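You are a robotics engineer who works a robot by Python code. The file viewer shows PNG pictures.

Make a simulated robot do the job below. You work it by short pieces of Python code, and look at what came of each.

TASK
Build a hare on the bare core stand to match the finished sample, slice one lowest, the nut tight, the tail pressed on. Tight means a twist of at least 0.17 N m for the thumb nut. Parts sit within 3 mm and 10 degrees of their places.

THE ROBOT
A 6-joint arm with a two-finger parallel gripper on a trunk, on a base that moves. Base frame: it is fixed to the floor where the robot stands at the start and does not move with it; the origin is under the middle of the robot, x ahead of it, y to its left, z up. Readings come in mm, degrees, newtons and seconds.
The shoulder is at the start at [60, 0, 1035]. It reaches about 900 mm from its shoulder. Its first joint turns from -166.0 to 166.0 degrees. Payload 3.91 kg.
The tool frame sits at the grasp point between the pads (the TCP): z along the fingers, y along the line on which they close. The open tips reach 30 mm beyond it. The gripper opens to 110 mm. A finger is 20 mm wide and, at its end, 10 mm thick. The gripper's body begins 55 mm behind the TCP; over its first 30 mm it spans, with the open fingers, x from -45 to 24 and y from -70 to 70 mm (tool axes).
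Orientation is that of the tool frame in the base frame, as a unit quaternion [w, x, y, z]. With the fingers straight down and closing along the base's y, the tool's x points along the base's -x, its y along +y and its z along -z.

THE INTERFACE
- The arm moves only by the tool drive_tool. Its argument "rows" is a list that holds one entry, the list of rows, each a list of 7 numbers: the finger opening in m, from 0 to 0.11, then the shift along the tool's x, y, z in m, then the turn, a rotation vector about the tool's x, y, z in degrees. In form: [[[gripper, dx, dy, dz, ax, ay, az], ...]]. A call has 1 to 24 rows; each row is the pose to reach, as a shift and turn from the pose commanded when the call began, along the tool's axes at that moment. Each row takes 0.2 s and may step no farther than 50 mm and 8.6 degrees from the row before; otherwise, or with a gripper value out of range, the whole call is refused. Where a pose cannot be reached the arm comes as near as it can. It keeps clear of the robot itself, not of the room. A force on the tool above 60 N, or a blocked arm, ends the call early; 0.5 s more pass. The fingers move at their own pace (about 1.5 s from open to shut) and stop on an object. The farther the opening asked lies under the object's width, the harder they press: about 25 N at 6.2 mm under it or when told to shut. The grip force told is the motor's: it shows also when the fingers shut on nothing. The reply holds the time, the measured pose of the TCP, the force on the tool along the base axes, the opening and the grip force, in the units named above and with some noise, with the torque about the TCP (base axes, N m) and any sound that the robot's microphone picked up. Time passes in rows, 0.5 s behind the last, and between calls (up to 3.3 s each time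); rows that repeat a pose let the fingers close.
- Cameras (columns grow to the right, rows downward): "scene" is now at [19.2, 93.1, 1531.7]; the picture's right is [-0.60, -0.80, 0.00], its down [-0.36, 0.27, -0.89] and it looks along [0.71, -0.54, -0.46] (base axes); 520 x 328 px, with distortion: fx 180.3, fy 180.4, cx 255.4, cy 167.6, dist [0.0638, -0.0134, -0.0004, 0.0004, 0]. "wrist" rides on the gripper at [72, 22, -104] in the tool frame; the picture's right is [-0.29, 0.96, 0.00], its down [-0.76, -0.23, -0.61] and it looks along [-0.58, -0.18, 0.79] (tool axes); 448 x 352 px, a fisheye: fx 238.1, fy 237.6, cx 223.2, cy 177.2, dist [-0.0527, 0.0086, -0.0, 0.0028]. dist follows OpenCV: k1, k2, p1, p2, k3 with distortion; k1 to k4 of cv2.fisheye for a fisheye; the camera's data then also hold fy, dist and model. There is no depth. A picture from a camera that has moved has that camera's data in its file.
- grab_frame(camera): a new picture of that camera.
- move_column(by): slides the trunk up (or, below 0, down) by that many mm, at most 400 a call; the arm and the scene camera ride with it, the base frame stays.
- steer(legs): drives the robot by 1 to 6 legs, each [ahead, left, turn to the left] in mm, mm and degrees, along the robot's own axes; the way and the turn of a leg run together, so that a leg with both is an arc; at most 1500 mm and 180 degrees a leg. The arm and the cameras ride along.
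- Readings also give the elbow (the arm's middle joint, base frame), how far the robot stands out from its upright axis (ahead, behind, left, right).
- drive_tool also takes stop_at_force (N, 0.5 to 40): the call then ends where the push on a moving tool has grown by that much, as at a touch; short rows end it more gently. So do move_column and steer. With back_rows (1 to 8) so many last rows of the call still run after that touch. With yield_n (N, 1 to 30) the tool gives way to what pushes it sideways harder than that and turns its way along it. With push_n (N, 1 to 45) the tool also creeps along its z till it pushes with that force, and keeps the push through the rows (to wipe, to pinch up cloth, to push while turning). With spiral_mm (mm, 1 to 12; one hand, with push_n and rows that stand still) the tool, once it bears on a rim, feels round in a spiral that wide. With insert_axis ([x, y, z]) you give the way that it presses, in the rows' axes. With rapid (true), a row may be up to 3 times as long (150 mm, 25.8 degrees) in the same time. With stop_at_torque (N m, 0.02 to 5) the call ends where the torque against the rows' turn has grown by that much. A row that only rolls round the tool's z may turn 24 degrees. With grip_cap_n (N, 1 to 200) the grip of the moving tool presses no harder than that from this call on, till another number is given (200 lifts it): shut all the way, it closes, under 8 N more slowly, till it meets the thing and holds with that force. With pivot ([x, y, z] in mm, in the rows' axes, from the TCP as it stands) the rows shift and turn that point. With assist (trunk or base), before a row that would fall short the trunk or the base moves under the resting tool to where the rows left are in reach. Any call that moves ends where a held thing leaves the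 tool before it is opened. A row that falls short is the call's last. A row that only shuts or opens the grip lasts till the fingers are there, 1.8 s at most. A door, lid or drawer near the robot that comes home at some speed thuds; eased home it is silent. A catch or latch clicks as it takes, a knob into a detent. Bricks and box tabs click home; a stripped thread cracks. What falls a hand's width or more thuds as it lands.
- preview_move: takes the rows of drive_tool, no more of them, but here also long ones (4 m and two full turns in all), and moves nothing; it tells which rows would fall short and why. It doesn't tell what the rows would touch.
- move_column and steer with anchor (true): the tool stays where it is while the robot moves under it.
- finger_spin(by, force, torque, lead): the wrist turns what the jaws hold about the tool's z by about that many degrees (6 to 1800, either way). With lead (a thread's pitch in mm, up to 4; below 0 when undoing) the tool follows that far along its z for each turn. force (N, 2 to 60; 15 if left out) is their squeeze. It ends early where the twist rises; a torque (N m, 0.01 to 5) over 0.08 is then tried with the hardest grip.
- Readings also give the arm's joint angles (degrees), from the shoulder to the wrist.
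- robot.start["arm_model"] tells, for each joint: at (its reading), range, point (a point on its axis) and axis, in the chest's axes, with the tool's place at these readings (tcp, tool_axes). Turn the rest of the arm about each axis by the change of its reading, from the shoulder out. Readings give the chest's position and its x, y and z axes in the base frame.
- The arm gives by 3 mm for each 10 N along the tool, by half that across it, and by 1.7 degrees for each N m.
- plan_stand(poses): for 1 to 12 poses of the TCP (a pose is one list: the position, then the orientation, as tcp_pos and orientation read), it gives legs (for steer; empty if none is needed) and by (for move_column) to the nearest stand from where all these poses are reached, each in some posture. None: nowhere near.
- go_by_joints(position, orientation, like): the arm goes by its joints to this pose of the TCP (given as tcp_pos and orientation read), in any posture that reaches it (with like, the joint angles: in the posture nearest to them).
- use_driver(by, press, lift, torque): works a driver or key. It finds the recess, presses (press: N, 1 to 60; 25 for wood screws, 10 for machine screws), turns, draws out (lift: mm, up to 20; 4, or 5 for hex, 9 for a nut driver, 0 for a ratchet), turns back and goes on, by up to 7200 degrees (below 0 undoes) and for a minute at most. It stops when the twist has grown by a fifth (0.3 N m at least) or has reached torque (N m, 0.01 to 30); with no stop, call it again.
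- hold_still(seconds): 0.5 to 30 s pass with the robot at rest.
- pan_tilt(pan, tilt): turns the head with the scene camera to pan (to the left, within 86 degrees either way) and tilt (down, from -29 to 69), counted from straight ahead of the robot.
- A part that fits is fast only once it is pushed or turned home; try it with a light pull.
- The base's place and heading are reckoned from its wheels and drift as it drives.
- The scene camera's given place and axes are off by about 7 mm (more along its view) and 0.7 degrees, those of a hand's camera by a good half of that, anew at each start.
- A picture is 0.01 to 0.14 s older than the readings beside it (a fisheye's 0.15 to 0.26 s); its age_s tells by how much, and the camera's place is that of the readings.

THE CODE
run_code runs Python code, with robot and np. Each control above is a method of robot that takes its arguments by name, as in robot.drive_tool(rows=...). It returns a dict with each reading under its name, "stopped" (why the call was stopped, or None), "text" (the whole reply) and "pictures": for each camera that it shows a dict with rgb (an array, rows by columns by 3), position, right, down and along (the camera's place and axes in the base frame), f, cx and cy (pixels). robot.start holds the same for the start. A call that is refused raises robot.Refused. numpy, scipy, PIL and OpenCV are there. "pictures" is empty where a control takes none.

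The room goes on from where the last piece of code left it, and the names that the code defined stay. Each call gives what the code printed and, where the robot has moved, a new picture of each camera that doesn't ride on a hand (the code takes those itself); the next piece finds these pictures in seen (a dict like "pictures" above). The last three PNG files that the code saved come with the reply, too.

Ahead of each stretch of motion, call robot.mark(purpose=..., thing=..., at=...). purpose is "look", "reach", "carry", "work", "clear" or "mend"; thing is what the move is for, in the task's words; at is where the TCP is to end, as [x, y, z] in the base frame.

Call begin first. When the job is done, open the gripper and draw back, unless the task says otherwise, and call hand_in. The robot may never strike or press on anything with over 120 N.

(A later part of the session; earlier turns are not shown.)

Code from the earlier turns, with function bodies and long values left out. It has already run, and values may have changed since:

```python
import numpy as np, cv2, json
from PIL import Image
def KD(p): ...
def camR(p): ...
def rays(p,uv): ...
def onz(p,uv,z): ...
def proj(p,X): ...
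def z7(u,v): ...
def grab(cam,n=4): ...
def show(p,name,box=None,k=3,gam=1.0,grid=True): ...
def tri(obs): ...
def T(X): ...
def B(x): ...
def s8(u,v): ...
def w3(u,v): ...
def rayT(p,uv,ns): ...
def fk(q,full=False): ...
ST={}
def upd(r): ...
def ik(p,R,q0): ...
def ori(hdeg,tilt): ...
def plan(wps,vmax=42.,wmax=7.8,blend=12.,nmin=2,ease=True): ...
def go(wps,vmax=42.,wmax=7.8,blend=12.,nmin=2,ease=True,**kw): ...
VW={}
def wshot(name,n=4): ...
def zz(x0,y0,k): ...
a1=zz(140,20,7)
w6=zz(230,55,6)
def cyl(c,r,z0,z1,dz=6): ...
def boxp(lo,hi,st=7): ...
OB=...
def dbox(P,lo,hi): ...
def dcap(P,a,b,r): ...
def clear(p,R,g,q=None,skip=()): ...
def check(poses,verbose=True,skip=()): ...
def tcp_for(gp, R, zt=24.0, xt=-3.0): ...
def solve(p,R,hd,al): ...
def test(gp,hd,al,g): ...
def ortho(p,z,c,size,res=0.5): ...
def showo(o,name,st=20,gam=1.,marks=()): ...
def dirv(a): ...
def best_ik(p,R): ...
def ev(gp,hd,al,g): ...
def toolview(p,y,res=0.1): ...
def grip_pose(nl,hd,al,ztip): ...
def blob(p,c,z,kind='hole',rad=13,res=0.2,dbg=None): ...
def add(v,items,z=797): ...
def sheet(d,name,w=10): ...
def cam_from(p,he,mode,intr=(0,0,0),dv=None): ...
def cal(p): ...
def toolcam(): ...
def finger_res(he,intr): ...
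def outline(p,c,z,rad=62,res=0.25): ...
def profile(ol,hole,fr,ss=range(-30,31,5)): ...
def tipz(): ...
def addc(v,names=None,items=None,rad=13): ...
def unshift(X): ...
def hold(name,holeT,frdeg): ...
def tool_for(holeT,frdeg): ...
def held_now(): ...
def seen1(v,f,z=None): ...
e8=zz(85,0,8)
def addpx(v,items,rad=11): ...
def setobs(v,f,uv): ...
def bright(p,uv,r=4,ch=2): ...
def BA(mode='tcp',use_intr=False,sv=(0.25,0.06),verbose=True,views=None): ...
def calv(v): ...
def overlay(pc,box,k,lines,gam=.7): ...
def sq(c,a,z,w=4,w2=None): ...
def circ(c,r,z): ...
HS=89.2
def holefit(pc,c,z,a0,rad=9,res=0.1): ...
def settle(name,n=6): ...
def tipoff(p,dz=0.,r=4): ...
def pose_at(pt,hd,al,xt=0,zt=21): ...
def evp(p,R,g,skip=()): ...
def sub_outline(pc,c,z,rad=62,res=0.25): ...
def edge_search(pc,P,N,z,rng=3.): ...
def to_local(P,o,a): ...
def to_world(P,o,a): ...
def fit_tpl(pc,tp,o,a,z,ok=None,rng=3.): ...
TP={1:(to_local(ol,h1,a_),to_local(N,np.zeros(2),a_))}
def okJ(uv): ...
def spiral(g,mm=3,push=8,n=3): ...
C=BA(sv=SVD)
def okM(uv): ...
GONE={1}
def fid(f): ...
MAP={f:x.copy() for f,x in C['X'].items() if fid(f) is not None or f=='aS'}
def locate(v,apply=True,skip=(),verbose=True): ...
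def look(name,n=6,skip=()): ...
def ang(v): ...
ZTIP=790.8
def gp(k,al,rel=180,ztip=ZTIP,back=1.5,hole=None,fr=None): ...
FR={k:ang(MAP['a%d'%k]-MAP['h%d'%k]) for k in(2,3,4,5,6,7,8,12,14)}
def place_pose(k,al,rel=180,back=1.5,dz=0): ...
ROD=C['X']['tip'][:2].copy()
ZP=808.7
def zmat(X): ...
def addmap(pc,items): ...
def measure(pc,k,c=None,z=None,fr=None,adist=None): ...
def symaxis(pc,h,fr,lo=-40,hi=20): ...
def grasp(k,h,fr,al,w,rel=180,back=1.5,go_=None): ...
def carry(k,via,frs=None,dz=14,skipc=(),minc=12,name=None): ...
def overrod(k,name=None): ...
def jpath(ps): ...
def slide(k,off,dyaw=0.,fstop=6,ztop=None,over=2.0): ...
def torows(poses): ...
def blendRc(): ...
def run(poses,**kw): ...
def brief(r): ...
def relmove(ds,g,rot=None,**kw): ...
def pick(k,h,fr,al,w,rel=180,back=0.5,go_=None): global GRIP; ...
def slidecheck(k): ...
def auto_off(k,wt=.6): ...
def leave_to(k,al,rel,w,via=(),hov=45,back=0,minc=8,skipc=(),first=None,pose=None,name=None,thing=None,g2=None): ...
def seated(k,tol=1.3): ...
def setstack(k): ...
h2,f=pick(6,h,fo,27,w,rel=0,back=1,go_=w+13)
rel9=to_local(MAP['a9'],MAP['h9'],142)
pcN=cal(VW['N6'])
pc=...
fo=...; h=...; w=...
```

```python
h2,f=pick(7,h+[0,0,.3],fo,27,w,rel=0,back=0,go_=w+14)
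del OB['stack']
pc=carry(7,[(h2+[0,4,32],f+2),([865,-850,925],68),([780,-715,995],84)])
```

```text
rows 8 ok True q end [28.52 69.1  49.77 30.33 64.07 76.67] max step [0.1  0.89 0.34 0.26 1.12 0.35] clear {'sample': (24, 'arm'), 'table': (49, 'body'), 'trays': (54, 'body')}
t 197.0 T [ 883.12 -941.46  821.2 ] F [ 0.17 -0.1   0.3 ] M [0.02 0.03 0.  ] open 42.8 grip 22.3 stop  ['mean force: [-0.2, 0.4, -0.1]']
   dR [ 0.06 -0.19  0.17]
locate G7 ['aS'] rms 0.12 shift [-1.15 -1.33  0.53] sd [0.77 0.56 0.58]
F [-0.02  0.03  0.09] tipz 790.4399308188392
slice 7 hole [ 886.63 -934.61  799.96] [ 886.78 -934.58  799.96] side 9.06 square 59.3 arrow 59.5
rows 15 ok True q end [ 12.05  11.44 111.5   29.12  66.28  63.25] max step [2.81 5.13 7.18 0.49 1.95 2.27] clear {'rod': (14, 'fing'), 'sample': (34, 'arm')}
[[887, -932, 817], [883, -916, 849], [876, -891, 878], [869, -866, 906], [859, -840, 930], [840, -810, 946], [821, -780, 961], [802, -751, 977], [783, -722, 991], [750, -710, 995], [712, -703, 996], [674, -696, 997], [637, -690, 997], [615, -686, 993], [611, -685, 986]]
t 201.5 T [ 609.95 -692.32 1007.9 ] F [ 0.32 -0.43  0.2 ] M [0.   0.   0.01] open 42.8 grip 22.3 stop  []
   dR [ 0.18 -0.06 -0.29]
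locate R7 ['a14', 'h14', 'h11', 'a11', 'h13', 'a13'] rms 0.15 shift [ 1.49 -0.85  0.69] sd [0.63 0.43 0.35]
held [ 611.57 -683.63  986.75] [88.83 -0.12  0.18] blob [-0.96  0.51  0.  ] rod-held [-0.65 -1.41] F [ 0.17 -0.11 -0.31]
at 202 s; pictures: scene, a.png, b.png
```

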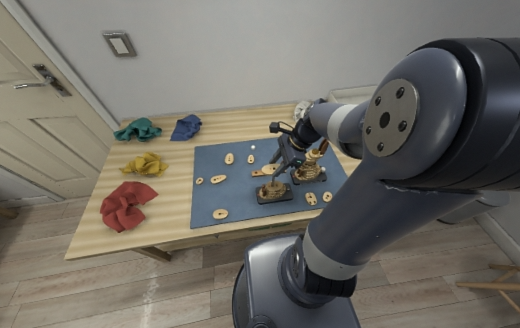

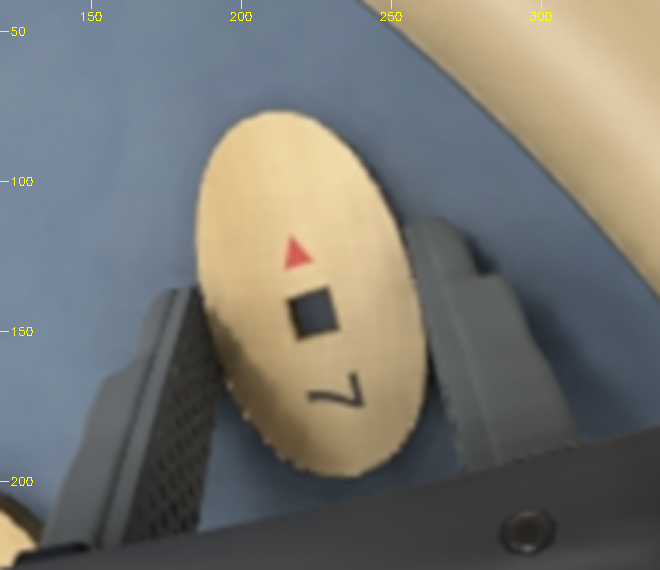

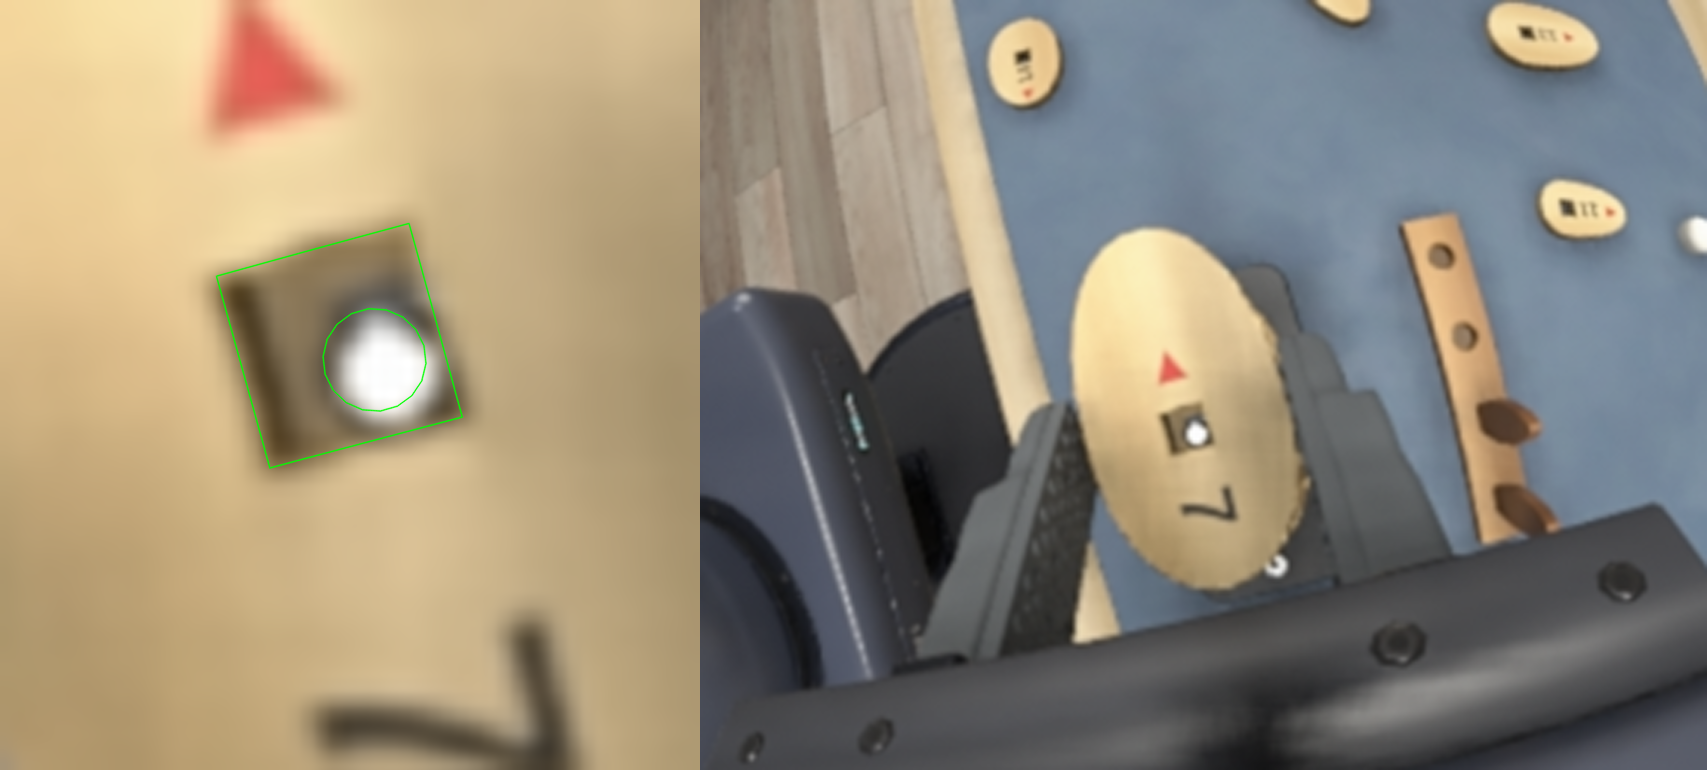

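```python
if slidecheck(7):
    r=slide(7,auto_off(7),fstop=6.5,over=2.0); print(seated(7))
DIM={1:(-50,53,59),2:(-57,23,58),3:(-59,23,56),4:(-55,24,54),5:(-50,25,50),6:(-43,26,46),7:(-35,44,44),8:(-27,41,40),9:(-20,29,34),10:(-14,20,28),11:(-16,38,33),12:(-21,55,39),13:(-26,46,43),14:(-29,34,43),15:(-37,22,42)}
def slicepts(k,o,hs):
    a,b,w=DIM[k]; t=np.linspace(0,2*np.pi,44,endpoint=False); c,s_=np.cos(t),np.sin(t); e=2/2.4
    P=to_world(np.c_[np.sign(c)*abs(c)**e*np.where(c>0,b,-a),np.sign(s_)*abs(s_)**e*w/2],np.array(o),hs)
    return np.concatenate([np.c_[P,np.full(len(P),ZP+10*k-d)] for d in(0,5,10)])
sn,e=tri([(calv('A'),a1(460,960)),(cal(VW['E']),e8(270,108)),(calv('F'),w3(407,58))]); SN=T(sn); print('sample rod tip',SN,e,ang(MAP['aS']-SN))
stl,e=tri([(calv('A'),a1(219,729)),(calv('W1'),w6(510,676)),(cal(VW['N6']),w3(1121,315))]); STL=T(stl); print('sample tail',STL,e)
print('ears',rayT(calv('A'),a1(240,1188),[SN[0]-9.5]),rayT(calv('A'),a1(297,1282),[SN[0]+9.5]))
OB['sample']=np.concatenate([slicepts(k,SN,89) for k in DIM]+[cyl(SN,12.5,958,974),boxp((SN[0]-14,SN[1]-42,955),(SN[0]+14,SN[1]-12,1035),5),cyl(STL,11,809,STL[2]+11),boxp((SN[0]-38,SN[1]-88,790),(SN[0]+38,SN[1]+62,809))])
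FR[8]=73
for k,w in((8,54),(9,48)):
  for rel,als in((0,(0,10,18,27)),(180,(0,10,18,27))):
    for al in als: print(k,rel,al,evp(*gp(k,al,rel,back=0),w),evp(*gp(k,al,rel,ztip=ZTIP+45,back=0),w),evp(*place_pose(k,al,rel,back=0),w))
```

```text
rows 10 ok True q end [ 11.78  26.97 117.48  37.28  48.    49.57] max step [0.01 2.01 0.98 1.24 2.06 1.89] clear {'rod': (8, 'body'), 'sample': (26, 'body'), 'legA': (21, 'fing')}
tip [-0.1 -1.9] [227.23 145.68] map [-0.65 -1.41]
t 208.4 T [ 611.73 -694.58  899.1 ] F [-1.78  0.15  1.5 ] M [0.03 0.01 0.02] open 42.8 grip 22.6 stop stopped in row 18: the force on the tool changed by as much as was ask []
   dR [-0.01  0.14  0.21]
locate S7 ['h11', 'a11'] rms 0.17 shift [ 0.3  -0.12  0.02] sd [0.48 0.51 0.66]
top [ 611.97 -685.22  877.35] wanted 878.7 [89.38  0.12  0.  ] F [-1.79 -0.6   1.99] rows [  2.5   4.5   6.5  10.   19.3  21.3  23.3  25.8  41.4  57.1  72.7  88.4 104.1 105.8 107.1 108.1 109.1 110.1]
True
sample rod tip [ 674.33 -859.78  970.77] [0.3, 0.8, 0.9] 89.32309449103901
sample tail [ 672.3  -931.05  834.07] [1.1, 0.6, 0.6]
ears [[ 664.83 -884.16 1030.36]] [[ 683.83 -884.11 1029.6 ]]
8 0 0 (array([23., 55., 75.,  0., 50., 82.]), {'sample': (4, 'arm')}) (array([23., 51., 75.,  0., 55., 82.]), {'sample': (20, 'body')}) (array([ -7.,  21., 117.,   0.,  42.,  96.]), {'rod': (-8, 'body'), 'legA': (28, 'fing')})
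8 0 10 (array([28., 56., 73., 12., 53., 70.]), {'sample': (10, 'arm')}) (array([28., 52., 73., 12., 58., 71.]), {'sample': (20, 'body')}) (array([  0.,  21., 118.,  15.,  42.,  78.]), {'rod': (-6, 'body'), 'legA': (29, 'fing')})
8 0 18 (array([31., 58., 72., 21., 57., 62.]), {'sample': (21, 'fing')}) (array([31., 53., 71., 20., 62., 64.]), {'sample': (25, 'body')}) (array([  6.,  23., 117.,  26.,  45.,  64.]), {'rod': (-3, 'body'), 'legA': (30, 'fing')})
8 0 27 (array([34., 60., 69., 29., 63., 55.]), {'sample': (19, 'fing')}) (array([34., 56., 69., 28., 67., 58.]), {}) (array([ 12.,  25., 117.,  35.,  50.,  51.]), {'rod': (9, 'body'), 'legA': (31, 'fing')})
8 180 0 (array([ 23.,  55.,  75.,   0.,  50., -98.]), {'sample': (4, 'arm')}) (array([ 23.,  51.,  75.,   0.,  55., -98.]), {'sample': (20, 'body')}) (array([ -7.,  21., 117.,   0.,  42., -84.]), {'rod': (-8, 'body'), 'legA': (28, 'fing')})
8 180 10 (array([ 19.,  55.,  76., -13.,  49., -85.]), {'sample': (10, 'arm')}) (array([ 19.,  50.,  76., -12.,  54., -86.]), {'sample': (20, 'body')}) (array([-15.,  22., 116., -14.,  45., -66.]), {'rod': (-6, 'body'), 'legA': (29, 'fing')})
8 180 18 (array([ 16.,  56.,  76., -24.,  50., -75.]), {'sample': (16, 'arm')}) (array([ 16.,  51.,  76., -22.,  55., -77.]), {'sample': (21, 'body')}) (array([-20.,  24., 115., -23.,  49., -55.]), {'rod': (-3, 'body'), 'legA': (30, 'fing')})
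8 180 27 (array([ 12.,  57.,  76., -34.,  54., -64.]), {'sample': (20, 'body')}) (array([ 12.,  52.,  76., -32.,  58., -68.]), {'sample': (22, 'body')}) (array([-25.,  28., 113., -30.,  55., -45.]), {'rod': (9, 'body'), 'legA': (32, 'fing')})
9 0 0 (array([ 37.,  38., 115.,   0.,  26.,   6.]), {'sample': (13, 'body')}) (array([ 37.,  30., 115.,   0.,  35.,   6.]), {'sample': (14, 'body')}) (array([ -7.,  20., 117.,   0.,  44.,  96.]), {'rod': (2, 'body'), 'legA': (33, 'fing')})
9 0 10 (array([ 37.,  41., 108.,   2.,  41.,   4.]), {'sample': (9, 'body')}) (array([ 37.,  34., 108.,   1.,  48.,   5.]), {'sample': (5, 'body')}) (array([  0.,  20., 117.,  14.,  44.,  79.]), {'rod': (4, 'body')})
9 0 18 (array([ 38.,  45., 102.,   2.,  51.,   4.]), {'sample': (4, 'body')}) (array([ 38.,  38., 102.,   2.,  58.,   4.]), {'sample': (5, 'body')}) (array([  6.,  21., 117.,  25.,  47.,  65.]), {'rod': (7, 'body')})
9 0 27 (array([38., 49., 96.,  3., 62.,  3.]), {'sample': (3, 'body')}) (array([38., 43., 96.,  2., 68.,  3.]), {'sample': (5, 'body')}) (array([ 12.,  24., 117.,  34.,  52.,  53.]), {'rod': (12, 'body')})
9 180 0 noIK noIK (array([ -7.,  20., 117.,   0.,  44., -84.]), {'rod': (2, 'body'), 'legA': (33, 'fing')})
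9 180 10 (array([  36.,   36.,  123.,   -6.,   12., -167.]), {'sample': (31, 'body')}) (array([  36.,   27.,  122.,   -4.,   21., -169.]), {'sample': (32, 'body')}) (array([-15.,  21., 115., -13.,  47., -67.]), {'rod': (4, 'body'), 'legA': (34, 'fing')})
9 180 18 (array([  35.,   36.,  128., -120.,    3.,  -52.]), {}) (array([  35.,   26.,  128.,  -16.,    9., -156.]), {}) (array([-20.,  23., 114., -22.,  51., -56.]), {'rod': (7, 'body')})
9 180 27 noIK (array([  34.,   26.,  133., -146.,    8.,  -25.]), {}) (array([-25.,  26., 113., -30.,  57., -46.]), {'rod': (12, 'body')})
at 209 s; pictures: scene, a.png
```

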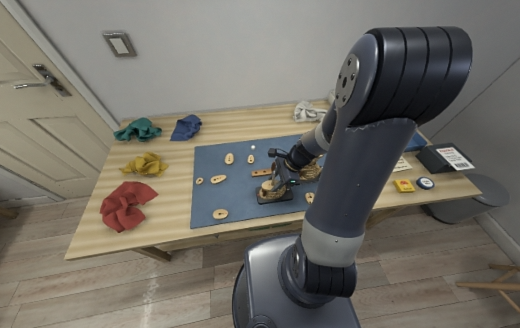

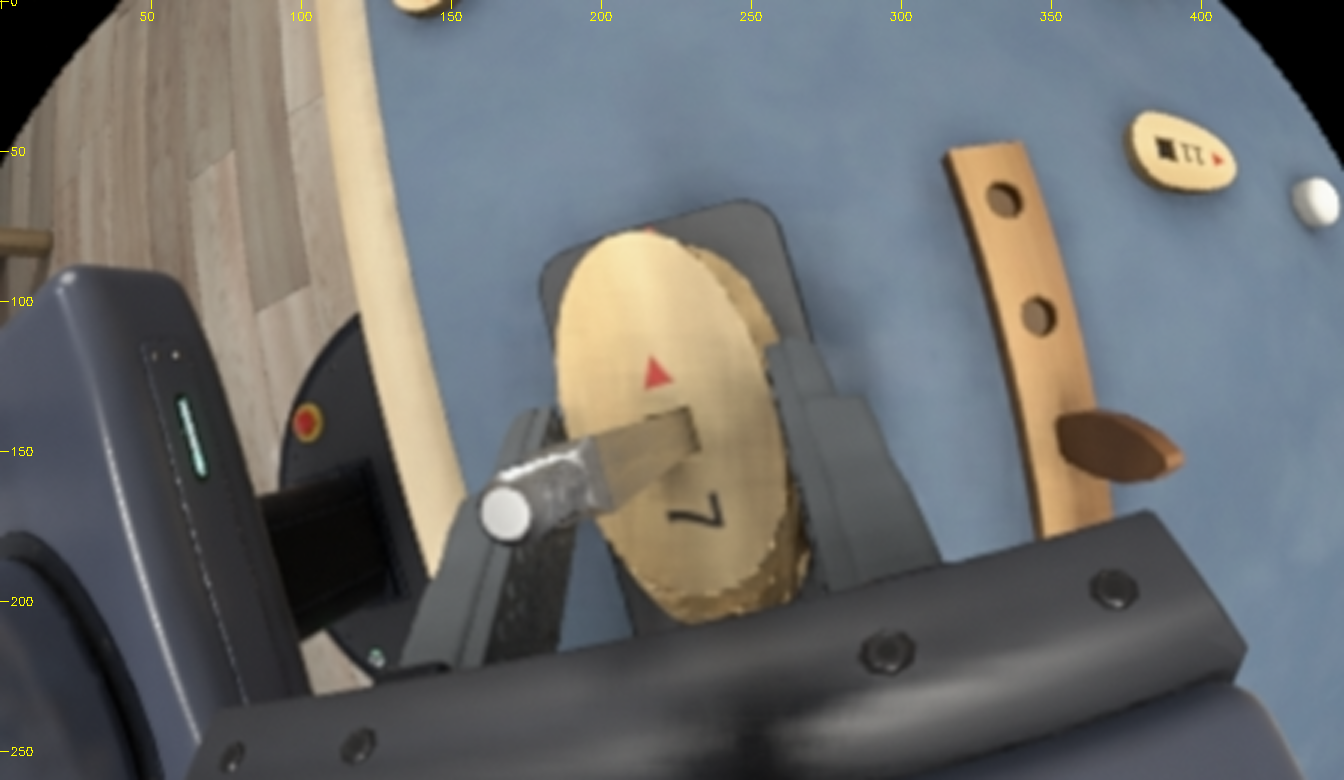

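```python
def setstack(k): OB['stack']=np.concatenate([slicepts(j,ROD,HS) for j in range(1,k+1)])
OB.pop('legA'); setstack(7)
pc=leave_to(8,27,0,40,first=(0,-6,115),via=[(B([790,-735,1005]),ori(85,27)),(B([800,-900,950]),ori(76,27))],back=0,skipc=('stack',))
if pc is not None: h,fa=measure(pc,8); fo,w=symaxis(pc,h,fa,-20,32)
```

```text
rows 34 ok True q end [34.03 55.6  69.13 27.83 67.19 57.6 ] max step [2.04 3.08 3.89 1.71 3.44 2.64] clear {'rod': (9, 'body'), 'sample': (19, 'body'), 'stack': (3, 'fing')}
18 [[612, -695, 900], [612, -695, 901], [612, -696, 917], [612, -698, 956], [612, -700, 996], [633, -705, 1013], [672, -712, 1011], [710, -720, 1009], [749, -727, 1007], [786, -737, 1004], [792, -771, 993], [794, -808, 981], [797, -845, 968], [799, -883, 956], [793, -912, 933], [781, -933, 903], [775, -943, 879], [775, -943, 867]]
t 213.5 T [ 774.7  -943.28  868.5 ] F [-0.48  0.18  0.5 ] M [-0.04 -0.    0.02] open 55.6 grip 0.0 stop  []
   dR [ 0.13  0.18 -0.08]
locate N8 ['a8', 'h8', 'h9'] rms 0.51 shift [ 1.19 -0.8  -0.54] sd [0.27 0.27 0.41]
slice 8 hole [ 777.83 -934.42  799.76] [ 777.87 -934.39  799.76] side 8.70 square 76.8 arrow 77.1
  outline: turn -1.46 side -0.10 width 40.0 at 0 len -26.9 38.8
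at 214 s; pictures: scene, a.png
```

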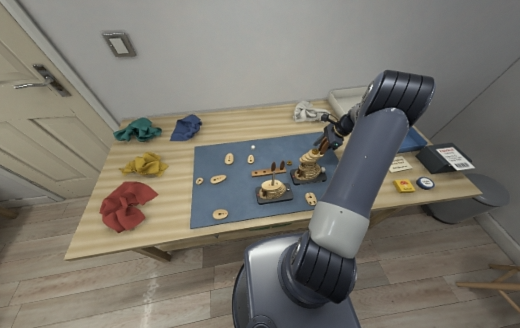

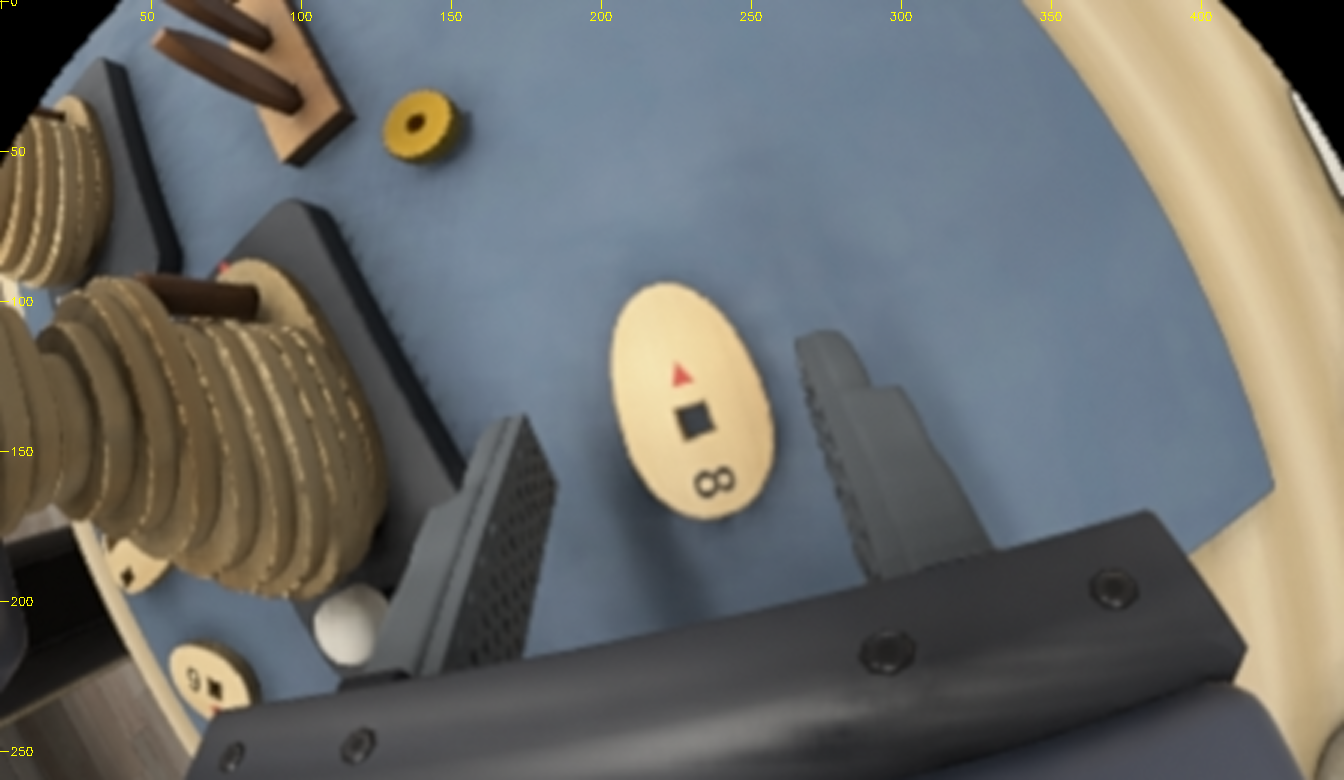

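```python
h2,f=pick(8,h+[0,0,.3],fo,27,w,rel=0,back=0,go_=w+14)
pc=carry(8,[(h2+[3,3,35],f+1),([802,-875,935],79),([770,-725,998],86)])
```

```text
rows 8 ok True q end [34.06 60.74 68.3  27.98 64.34 53.3 ] max step [0.11 1.24 0.29 0.15 0.65 1.12] clear {'sample': (19, 'fing'), 'table': (49, 'body')}
t 216.4 T [ 775.34 -942.03  821.2 ] F [-0.17  0.69  0.8 ] M [0.   0.   0.01] open 38.9 grip 22.1 stop  ['mean force: [-0.2, 0.1, 0.0]']
   dR [ 0.19 -0.1  -0.  ]
locate G8 ['h9', 'a9'] rms 0.18 shift [-0.28 -0.56  0.24] sd [0.66 0.48 0.53]
F [ 0.1   0.02 -0.14] tipz 790.1742260309194
slice 8 hole [ 777.09 -933.76  800.06] [ 777.05 -933.73  800.06] side 9.04 square 76.1 arrow 77.3
rows 14 ok True q end [ 12.01  11.39 111.7   29.16  66.26  63.11] max step [3.84 5.36 7.73 0.59 3.13 3.01] clear {'rod': (12, 'fing'), 'sample': (14, 'body')}
[[779, -932, 818], [784, -920, 854], [792, -901, 888], [799, -882, 922], [797, -853, 944], [790, -817, 959], [782, -781, 974], [774, -745, 989], [753, -721, 998], [715, -711, 998], [676, -701, 998], [638, -692, 998], [615, -686, 994], [611, -685, 986]]
t 220.7 T [ 611.62 -691.7  1006.5 ] F [ 0.8  -0.61 -0.4 ] M [-0.02  0.01 -0.01] open 38.9 grip 21.7 stop  []
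   dR [ 0.17  0.27 -0.23]
locate R8 ['a14', 'h14', 'h11', 'a11', 'h13', 'a13'] rms 0.18 shift [-0.67 -0.77  0.41] sd [0.49 0.44 0.34]
held [ 610.88 -683.39  985.64] [88.88  0.09 -0.  ] blob [-0.96  0.67  0.  ] rod-held [ 0.04 -1.65] F [ 0.18 -0.2  -0.22]
at 221 s; pictures: scene, a.png, b.png
```

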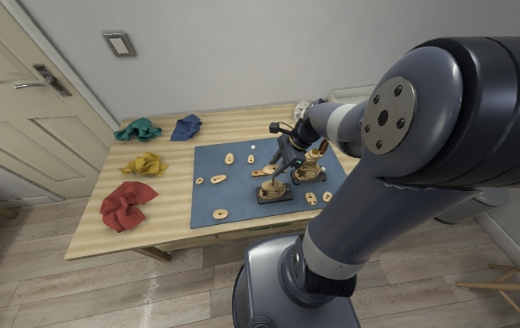

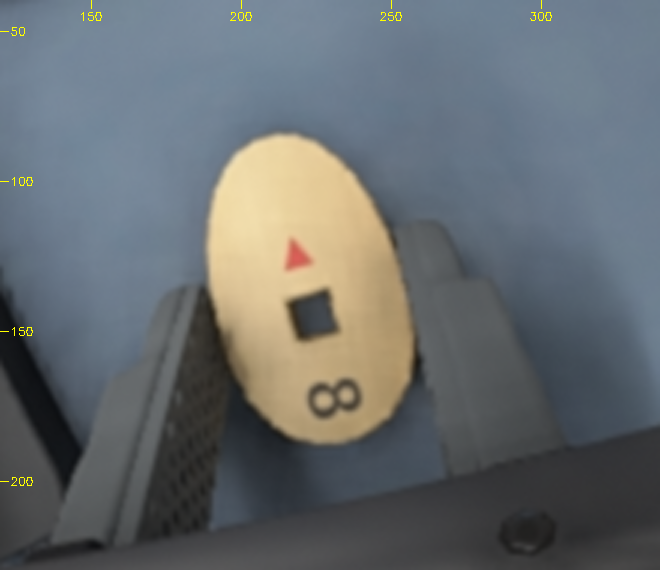

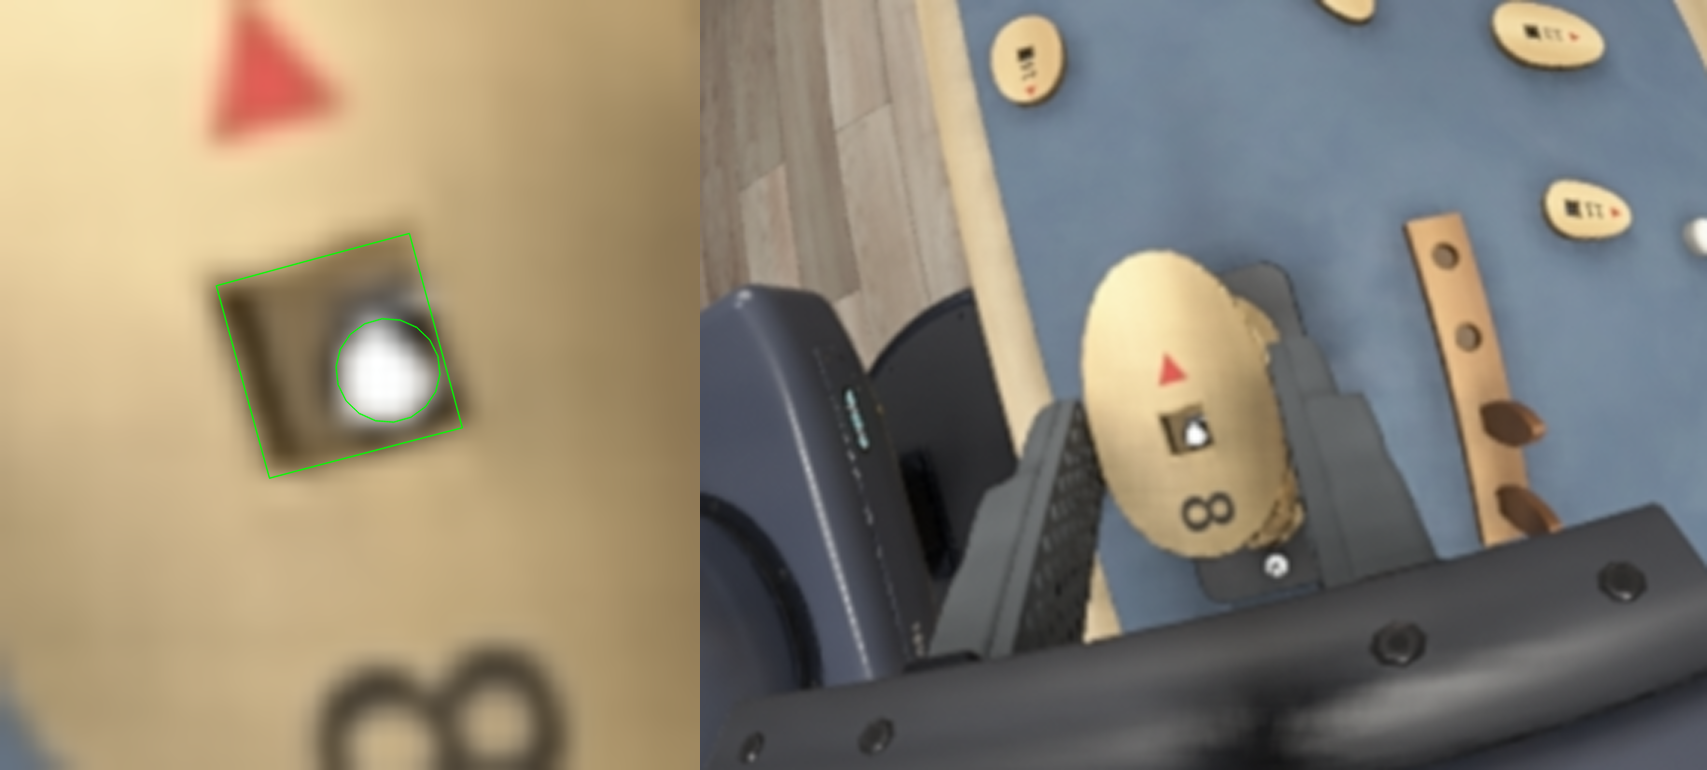

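```python
del OB['stack']
if slidecheck(8):
    r=slide(8,auto_off(8),fstop=6.5,over=1.5); print(seated(8,1.8))
    if seated(8,1.8):
        Image.open('a.png').save('c.png'); setstack(8)
        ph,Rh=gp(9,0,0,ztip=ZTIP+42,back=0); ph=ph+B([-6,0,0])
        pc=leave_to(9,0,0,34,first=(0,-6,105),via=[(B([545,-775,1010]),ori(98,17)),(B([535,-905,935]),ori(125,3))],skipc=('stack',),pose=(ph,Rh))
        if pc is not None: h,fa=measure(pc,9); fo,w=symaxis(pc,h,FR[9],-14,22)
```

```text
rows 10 ok True q end [ 11.63  25.   117.36  35.86  49.78  51.52] max step [0.06 1.76 0.88 1.02 1.86 1.61] clear {'rod': (7, 'body'), 'sample': (45, 'body')}
tip [-0.3  -1.85] [226.8 146.4] map [ 0.04 -1.65]
t 226.9 T [ 612.28 -694.45  909.7 ] F [-0.54  3.14  2.9 ] M [ 0.07 -0.01  0.02] open 38.9 grip 22.3 stop  []
   dR [ 0.19  0.1  -0.08]
locate S8 ['h11', 'a11'] rms 0.19 shift [-0.47 -0.87 -0.6 ] sd [0.5  0.59 0.77]
top [ 611.68 -686.17  887.75] wanted 888.7 [89.08  0.17  0.18] F [-0.88  3.27  3.42] rows [ 1.4  3.4  5.4  8.9 18.1 20.1 22.1 24.6 38.3 52.  65.6 79.3 92.9 94.6 95.9 96.9 97.9]
True
rows 28 ok True q end [ 37.61  30.2  116.18   0.06  33.64   5.52] max step [2.28 3.05 1.48 2.65 4.13 4.6 ] clear {'rod': (10, 'body'), 'sample': (20, 'body'), 'stack': (2, 'fing')}
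15 [[612, -695, 910], [612, -695, 911], [612, -696, 926], [612, -698, 964], [612, -701, 1002], [594, -721, 1013], [568, -749, 1011], [546, -778, 1007], [542, -810, 990], [540, -842, 971], [537, -874, 953], [537, -903, 933], [549, -913, 899], [555, -916, 874], [555, -917, 863]]
t 231.0 T [ 554.67 -917.64  861.9 ] F [-0.53  0.09  0.4 ] M [-0.02  0.    0.01] open 49.6 grip 0.0 stop  []
   dR [ 0.07  0.09 -0.18]
locate N9 ['a15', 'aS', 'h15', 'h9', 'a9'] rms 0.37 shift [ 0.59 -0.61  0.87] sd [0.26 0.26 0.41]
slice 9 hole [ 561.34 -916.45  799.88] [ 561.6  -916.79  799.88] side 8.95 square 136.0 arrow 137.1
  outline: turn -0.64 side 0.33 width 33.8 at 2 len -19.9 28.9
at 231 s; pictures: scene, c.png, a.png
```

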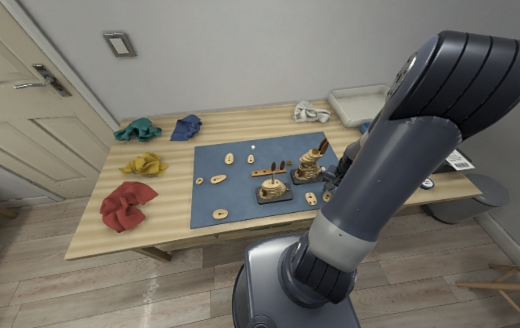

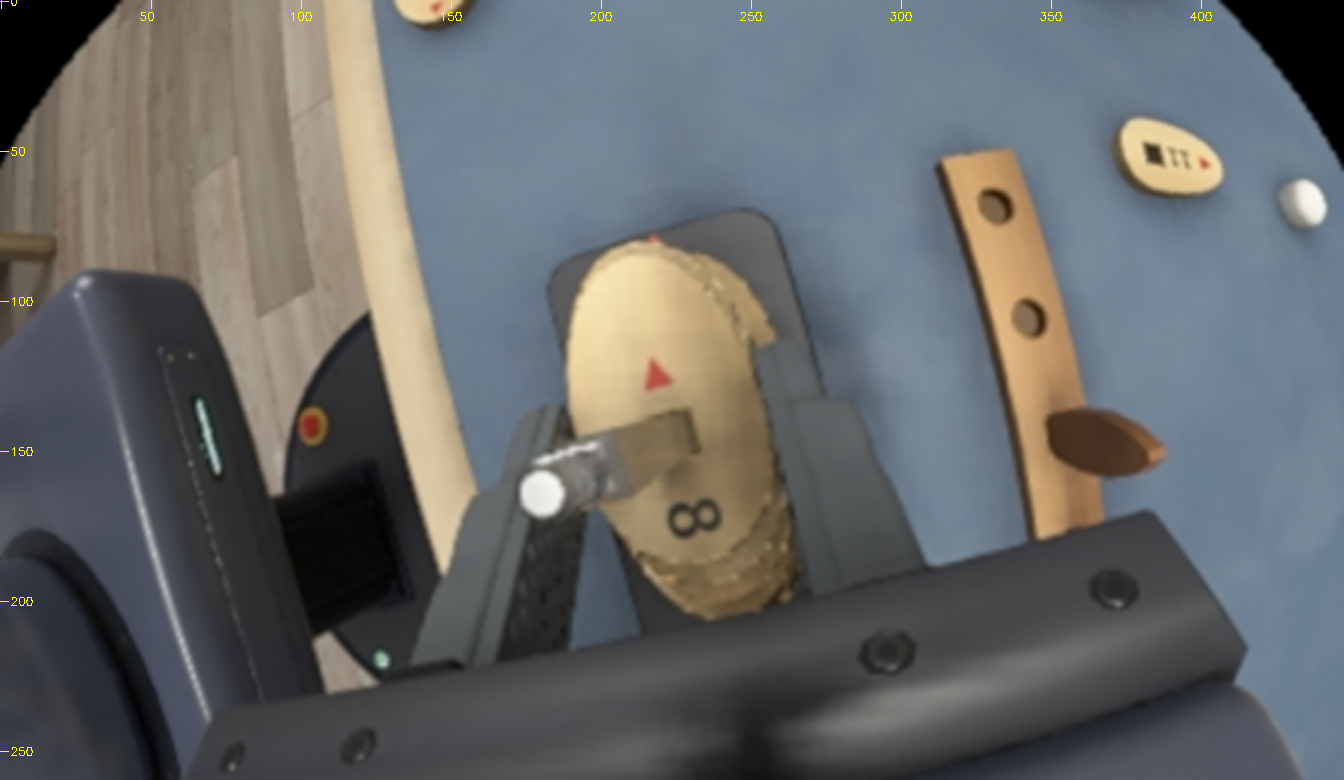

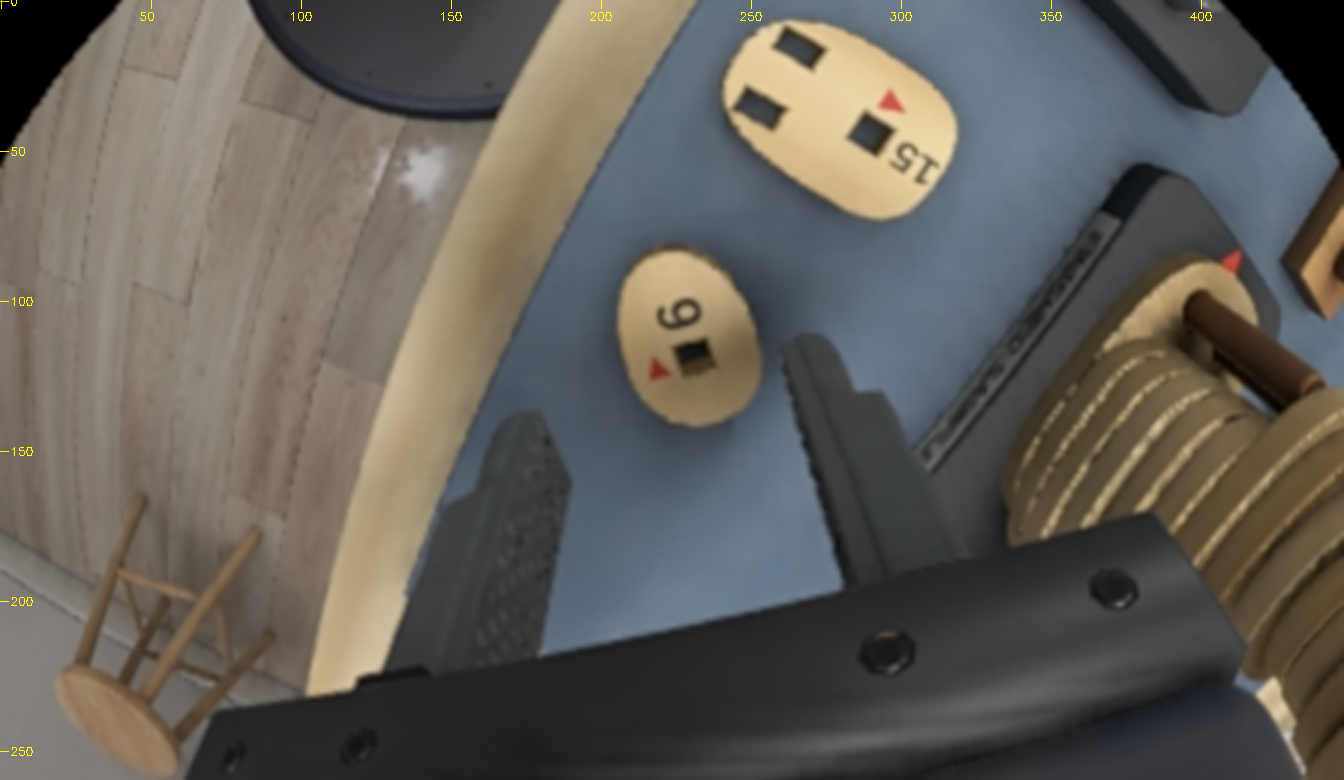

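```python
h=np.array([561.55,-916.7,799.9]); f9=135.3
pg,Rg=gp(9,0,0,ztip=ZTIP+1.8,back=0,hole=h,fr=f9)
ps=plan([(pg+B([-1,0,12]),Rg,47),(pg,Rg,47)],vmax=15,blend=3)+[(pg,Rg,24),(pg,Rg,24)]
check(ps); r=run(ps); pc=look('G9',skip=(9,)); print(ST['F'],tipz()); GRIP=24
hc,ha,hw=holefit(pc,h[:2],h[2],f9); print(hc,ha,hw)
ol,N=sub_outline(cal(VW['N6']),MAP['h9'][:2],h[2]); hb=holefit(cal(VW['N6']),MAP['h9'][:2],h[2],135.1)[0]; TP[9]=(to_local(ol,hb,135.1),to_local(N,np.zeros(2),135.1))
x,E,rs=fit_tpl(pc,TP[9],h,f9,h[2]); print(x,rs,len(E))
Image.fromarray(overlay(pc,(180,85,270,190),9,[sq(hc,ha,h[2],4.45)]+[np.r_[e_,h[2]] for e_ in E[::3]],.8)).save('a.png')
```

```text
rows 7 ok True q end [ 36.85  37.56 115.66   0.02  26.77   6.14] max step [0.34 2.16 0.15 0.07 2.04 0.22] clear {'sample': (14, 'body')}
t 233.6 T [ 560.27 -916.73  823.2 ] F [0.31 0.51 0.5 ] M [-0.04 -0.01 -0.01] open 32.9 grip 22.5 stop  ['mean force: [0.03, 0.45, 0.27]']
   dR [ 0.06 -0.48  0.1 ]
locate G9 ['a15', 'aS', 'h15'] rms 0.37 shift [ 0.81 -0.13 -0.55] sd [0.24 0.24 0.64]
[-0.01  0.06  0.17] 792.4890050344209
[ 561.03 -916.9   799.9 ] 137.57289676524064 8.682681555829964
[ 561.13 -916.83  135.68    0.1 ] 0.11209208318027945 80
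at 234 s; pictures: scene, a.png
```

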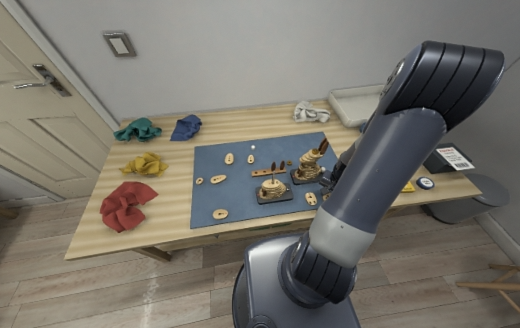

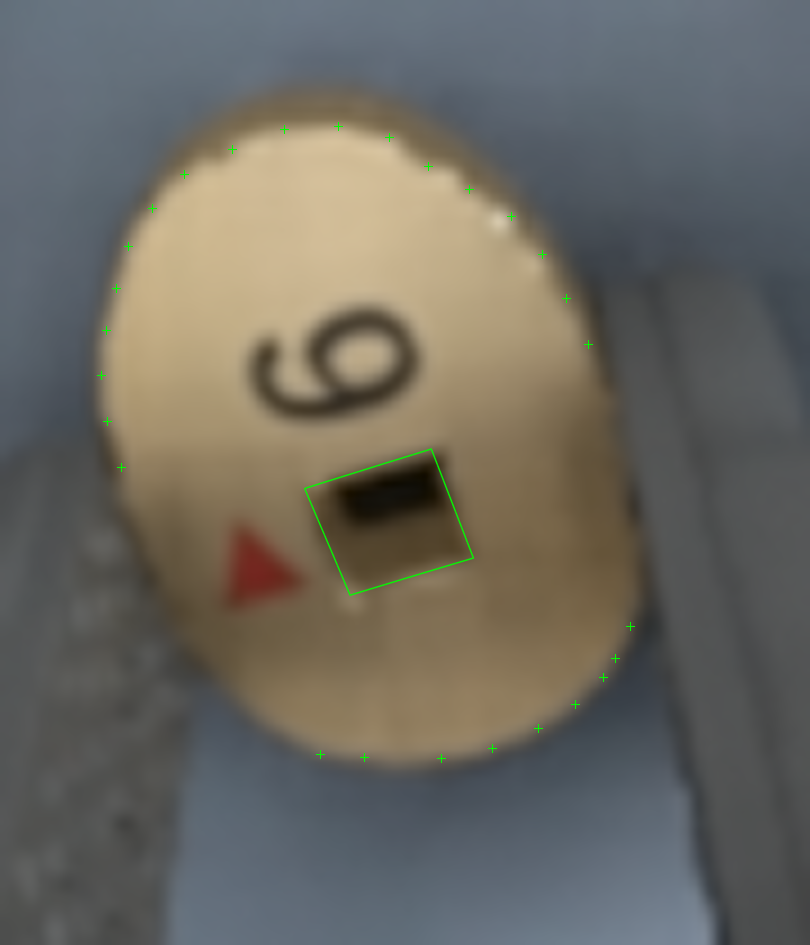

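```python
GONE.add(9); h2=np.r_[(hc[:2]+x[:2])/2,h[2]]; hold(9,h2,135.6); del OB['stack']
pc=carry(9,[(h2+[-6,1,30],133),([535,-880,915],112),([555,-770,1003],92)])
show(VW['R9'],'a.png',(0,0,448,260),3)
```

```text
rows 12 ok True q end [ -7.7    7.87 110.36  -0.4   61.41  97.3 ] max step [ 7.47  6.68  2.86  0.17  5.66 11.89] clear {'rod': (10, 'fing'), 'sample': (19, 'body')}
[[558, -916, 816], [551, -908, 849], [544, -895, 879], [537, -882, 908], [539, -857, 933], [544, -828, 957], [550, -799, 980], [557, -769, 1001], [576, -738, 1001], [597, -707, 999], [609, -688, 994], [611, -685, 986]]
NOT RUN
Traceback (most recent call last):
  File "code85", line 4, in <module>
    show(VW['R9'],'a.png',(0,0,448,260),3)
         ~~^^^^^^
KeyError: 'R9'
at 234 s; pictures: none, as the robot has not moved
```

```python
pc=carry(9,[(h2+[-6,1,30],133),([535,-880,915],112),([555,-770,1003],92)],minc=8)
show(VW['R9'],'a.png',(0,0,448,260),3)
```

```text
rows 12 ok True q end [ -7.7    7.87 110.36  -0.4   61.41  97.3 ] max step [ 7.47  6.68  2.86  0.17  5.66 11.89] clear {'rod': (10, 'fing'), 'sample': (19, 'body')}
[[558, -916, 816], [551, -908, 849], [544, -895, 879], [537, -882, 908], [539, -857, 933], [544, -828, 957], [550, -799, 980], [557, -769, 1001], [576, -738, 1001], [597, -707, 999], [609, -688, 994], [611, -685, 986]]
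t 237.1 T [ 609.34 -684.32 1008.6 ] F [-0.1  -0.17  0.5 ] M [-0.01  0.02 -0.03] open 32.9 grip 22.1 stop  []
   dR [-0.09  0.15  0.12]
locate R9 ['a15', 'aS', 'h15', 'h11', 'a11'] rms 0.12 shift [ 0.7  -0.35  0.51] sd [0.44 0.46 0.33]
held [ 610.05 -684.68  986.36] [89.38  0.13 -0.12] blob [-0.61 -1.49  0.  ] rod-held [ 0.87 -0.36] F [ 0.02 -0.39  0.16]
at 238 s; pictures: scene, b.png, a.png
```

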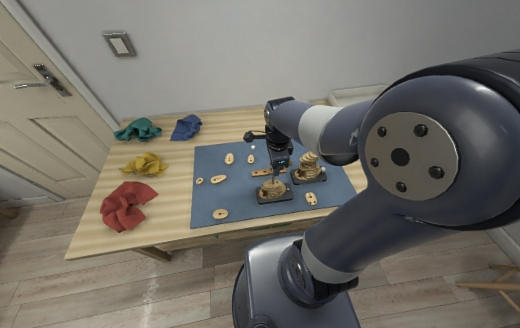

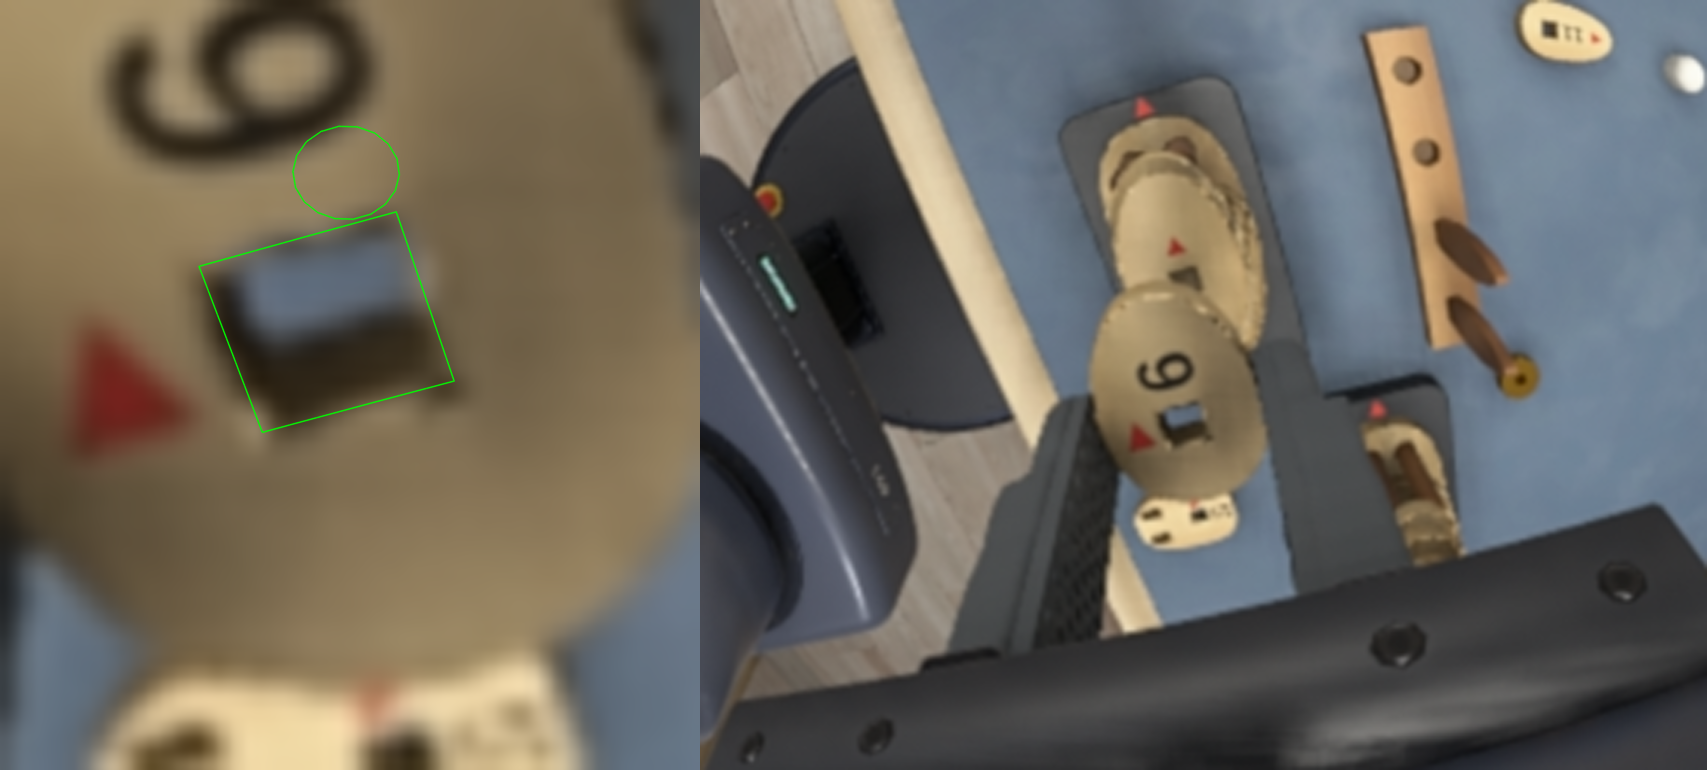

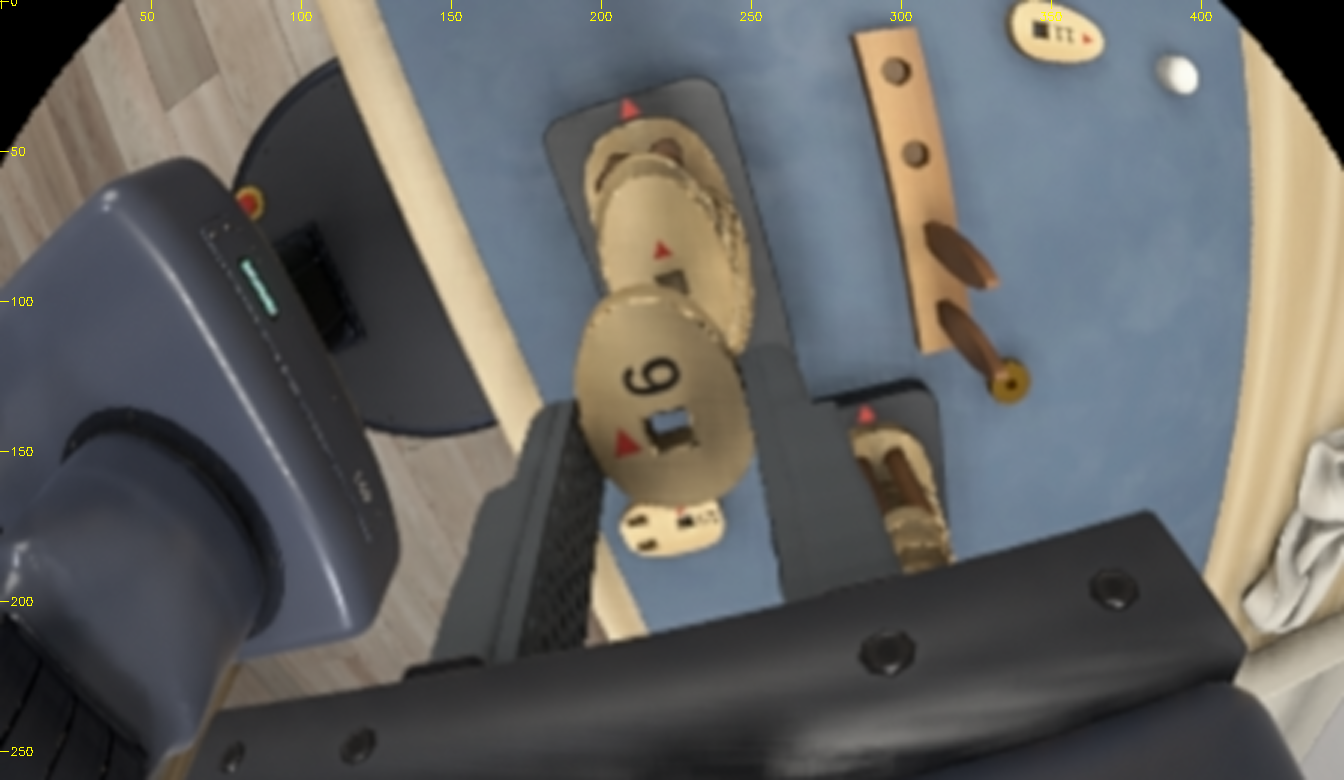

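```python
ROD=ROD+[.1,-.4]
h,e=held_now(); r=slide(9,ROD-h[:2],fstop=6,over=1.0); print(seated(9,1.8))
```

```text
t 242.7 T [ 611.28 -684.22  919.7 ] F [-1.12 -0.49  0.5 ] M [-0.    0.01  0.01] open 32.9 grip 21.9 stop  []
   dR [-0.08  0.14  0.11]
locate S9 ['aS', 'h11', 'a11'] rms 0.24 shift [ 0.18 -1.    0.76] sd [0.4  0.43 0.44]
top [ 611.29 -685.13  897.71] wanted 898.7 [89.32  0.15 -0.15] F [-1.01 -1.95  1.01] rows [ 2.1  4.1  6.1  9.6 18.9 20.9 22.9 25.4 39.9 54.5 69.1 83.7 85.4 86.7 87.7 88.7]
True
at 243 s; pictures: scene, a.png
```

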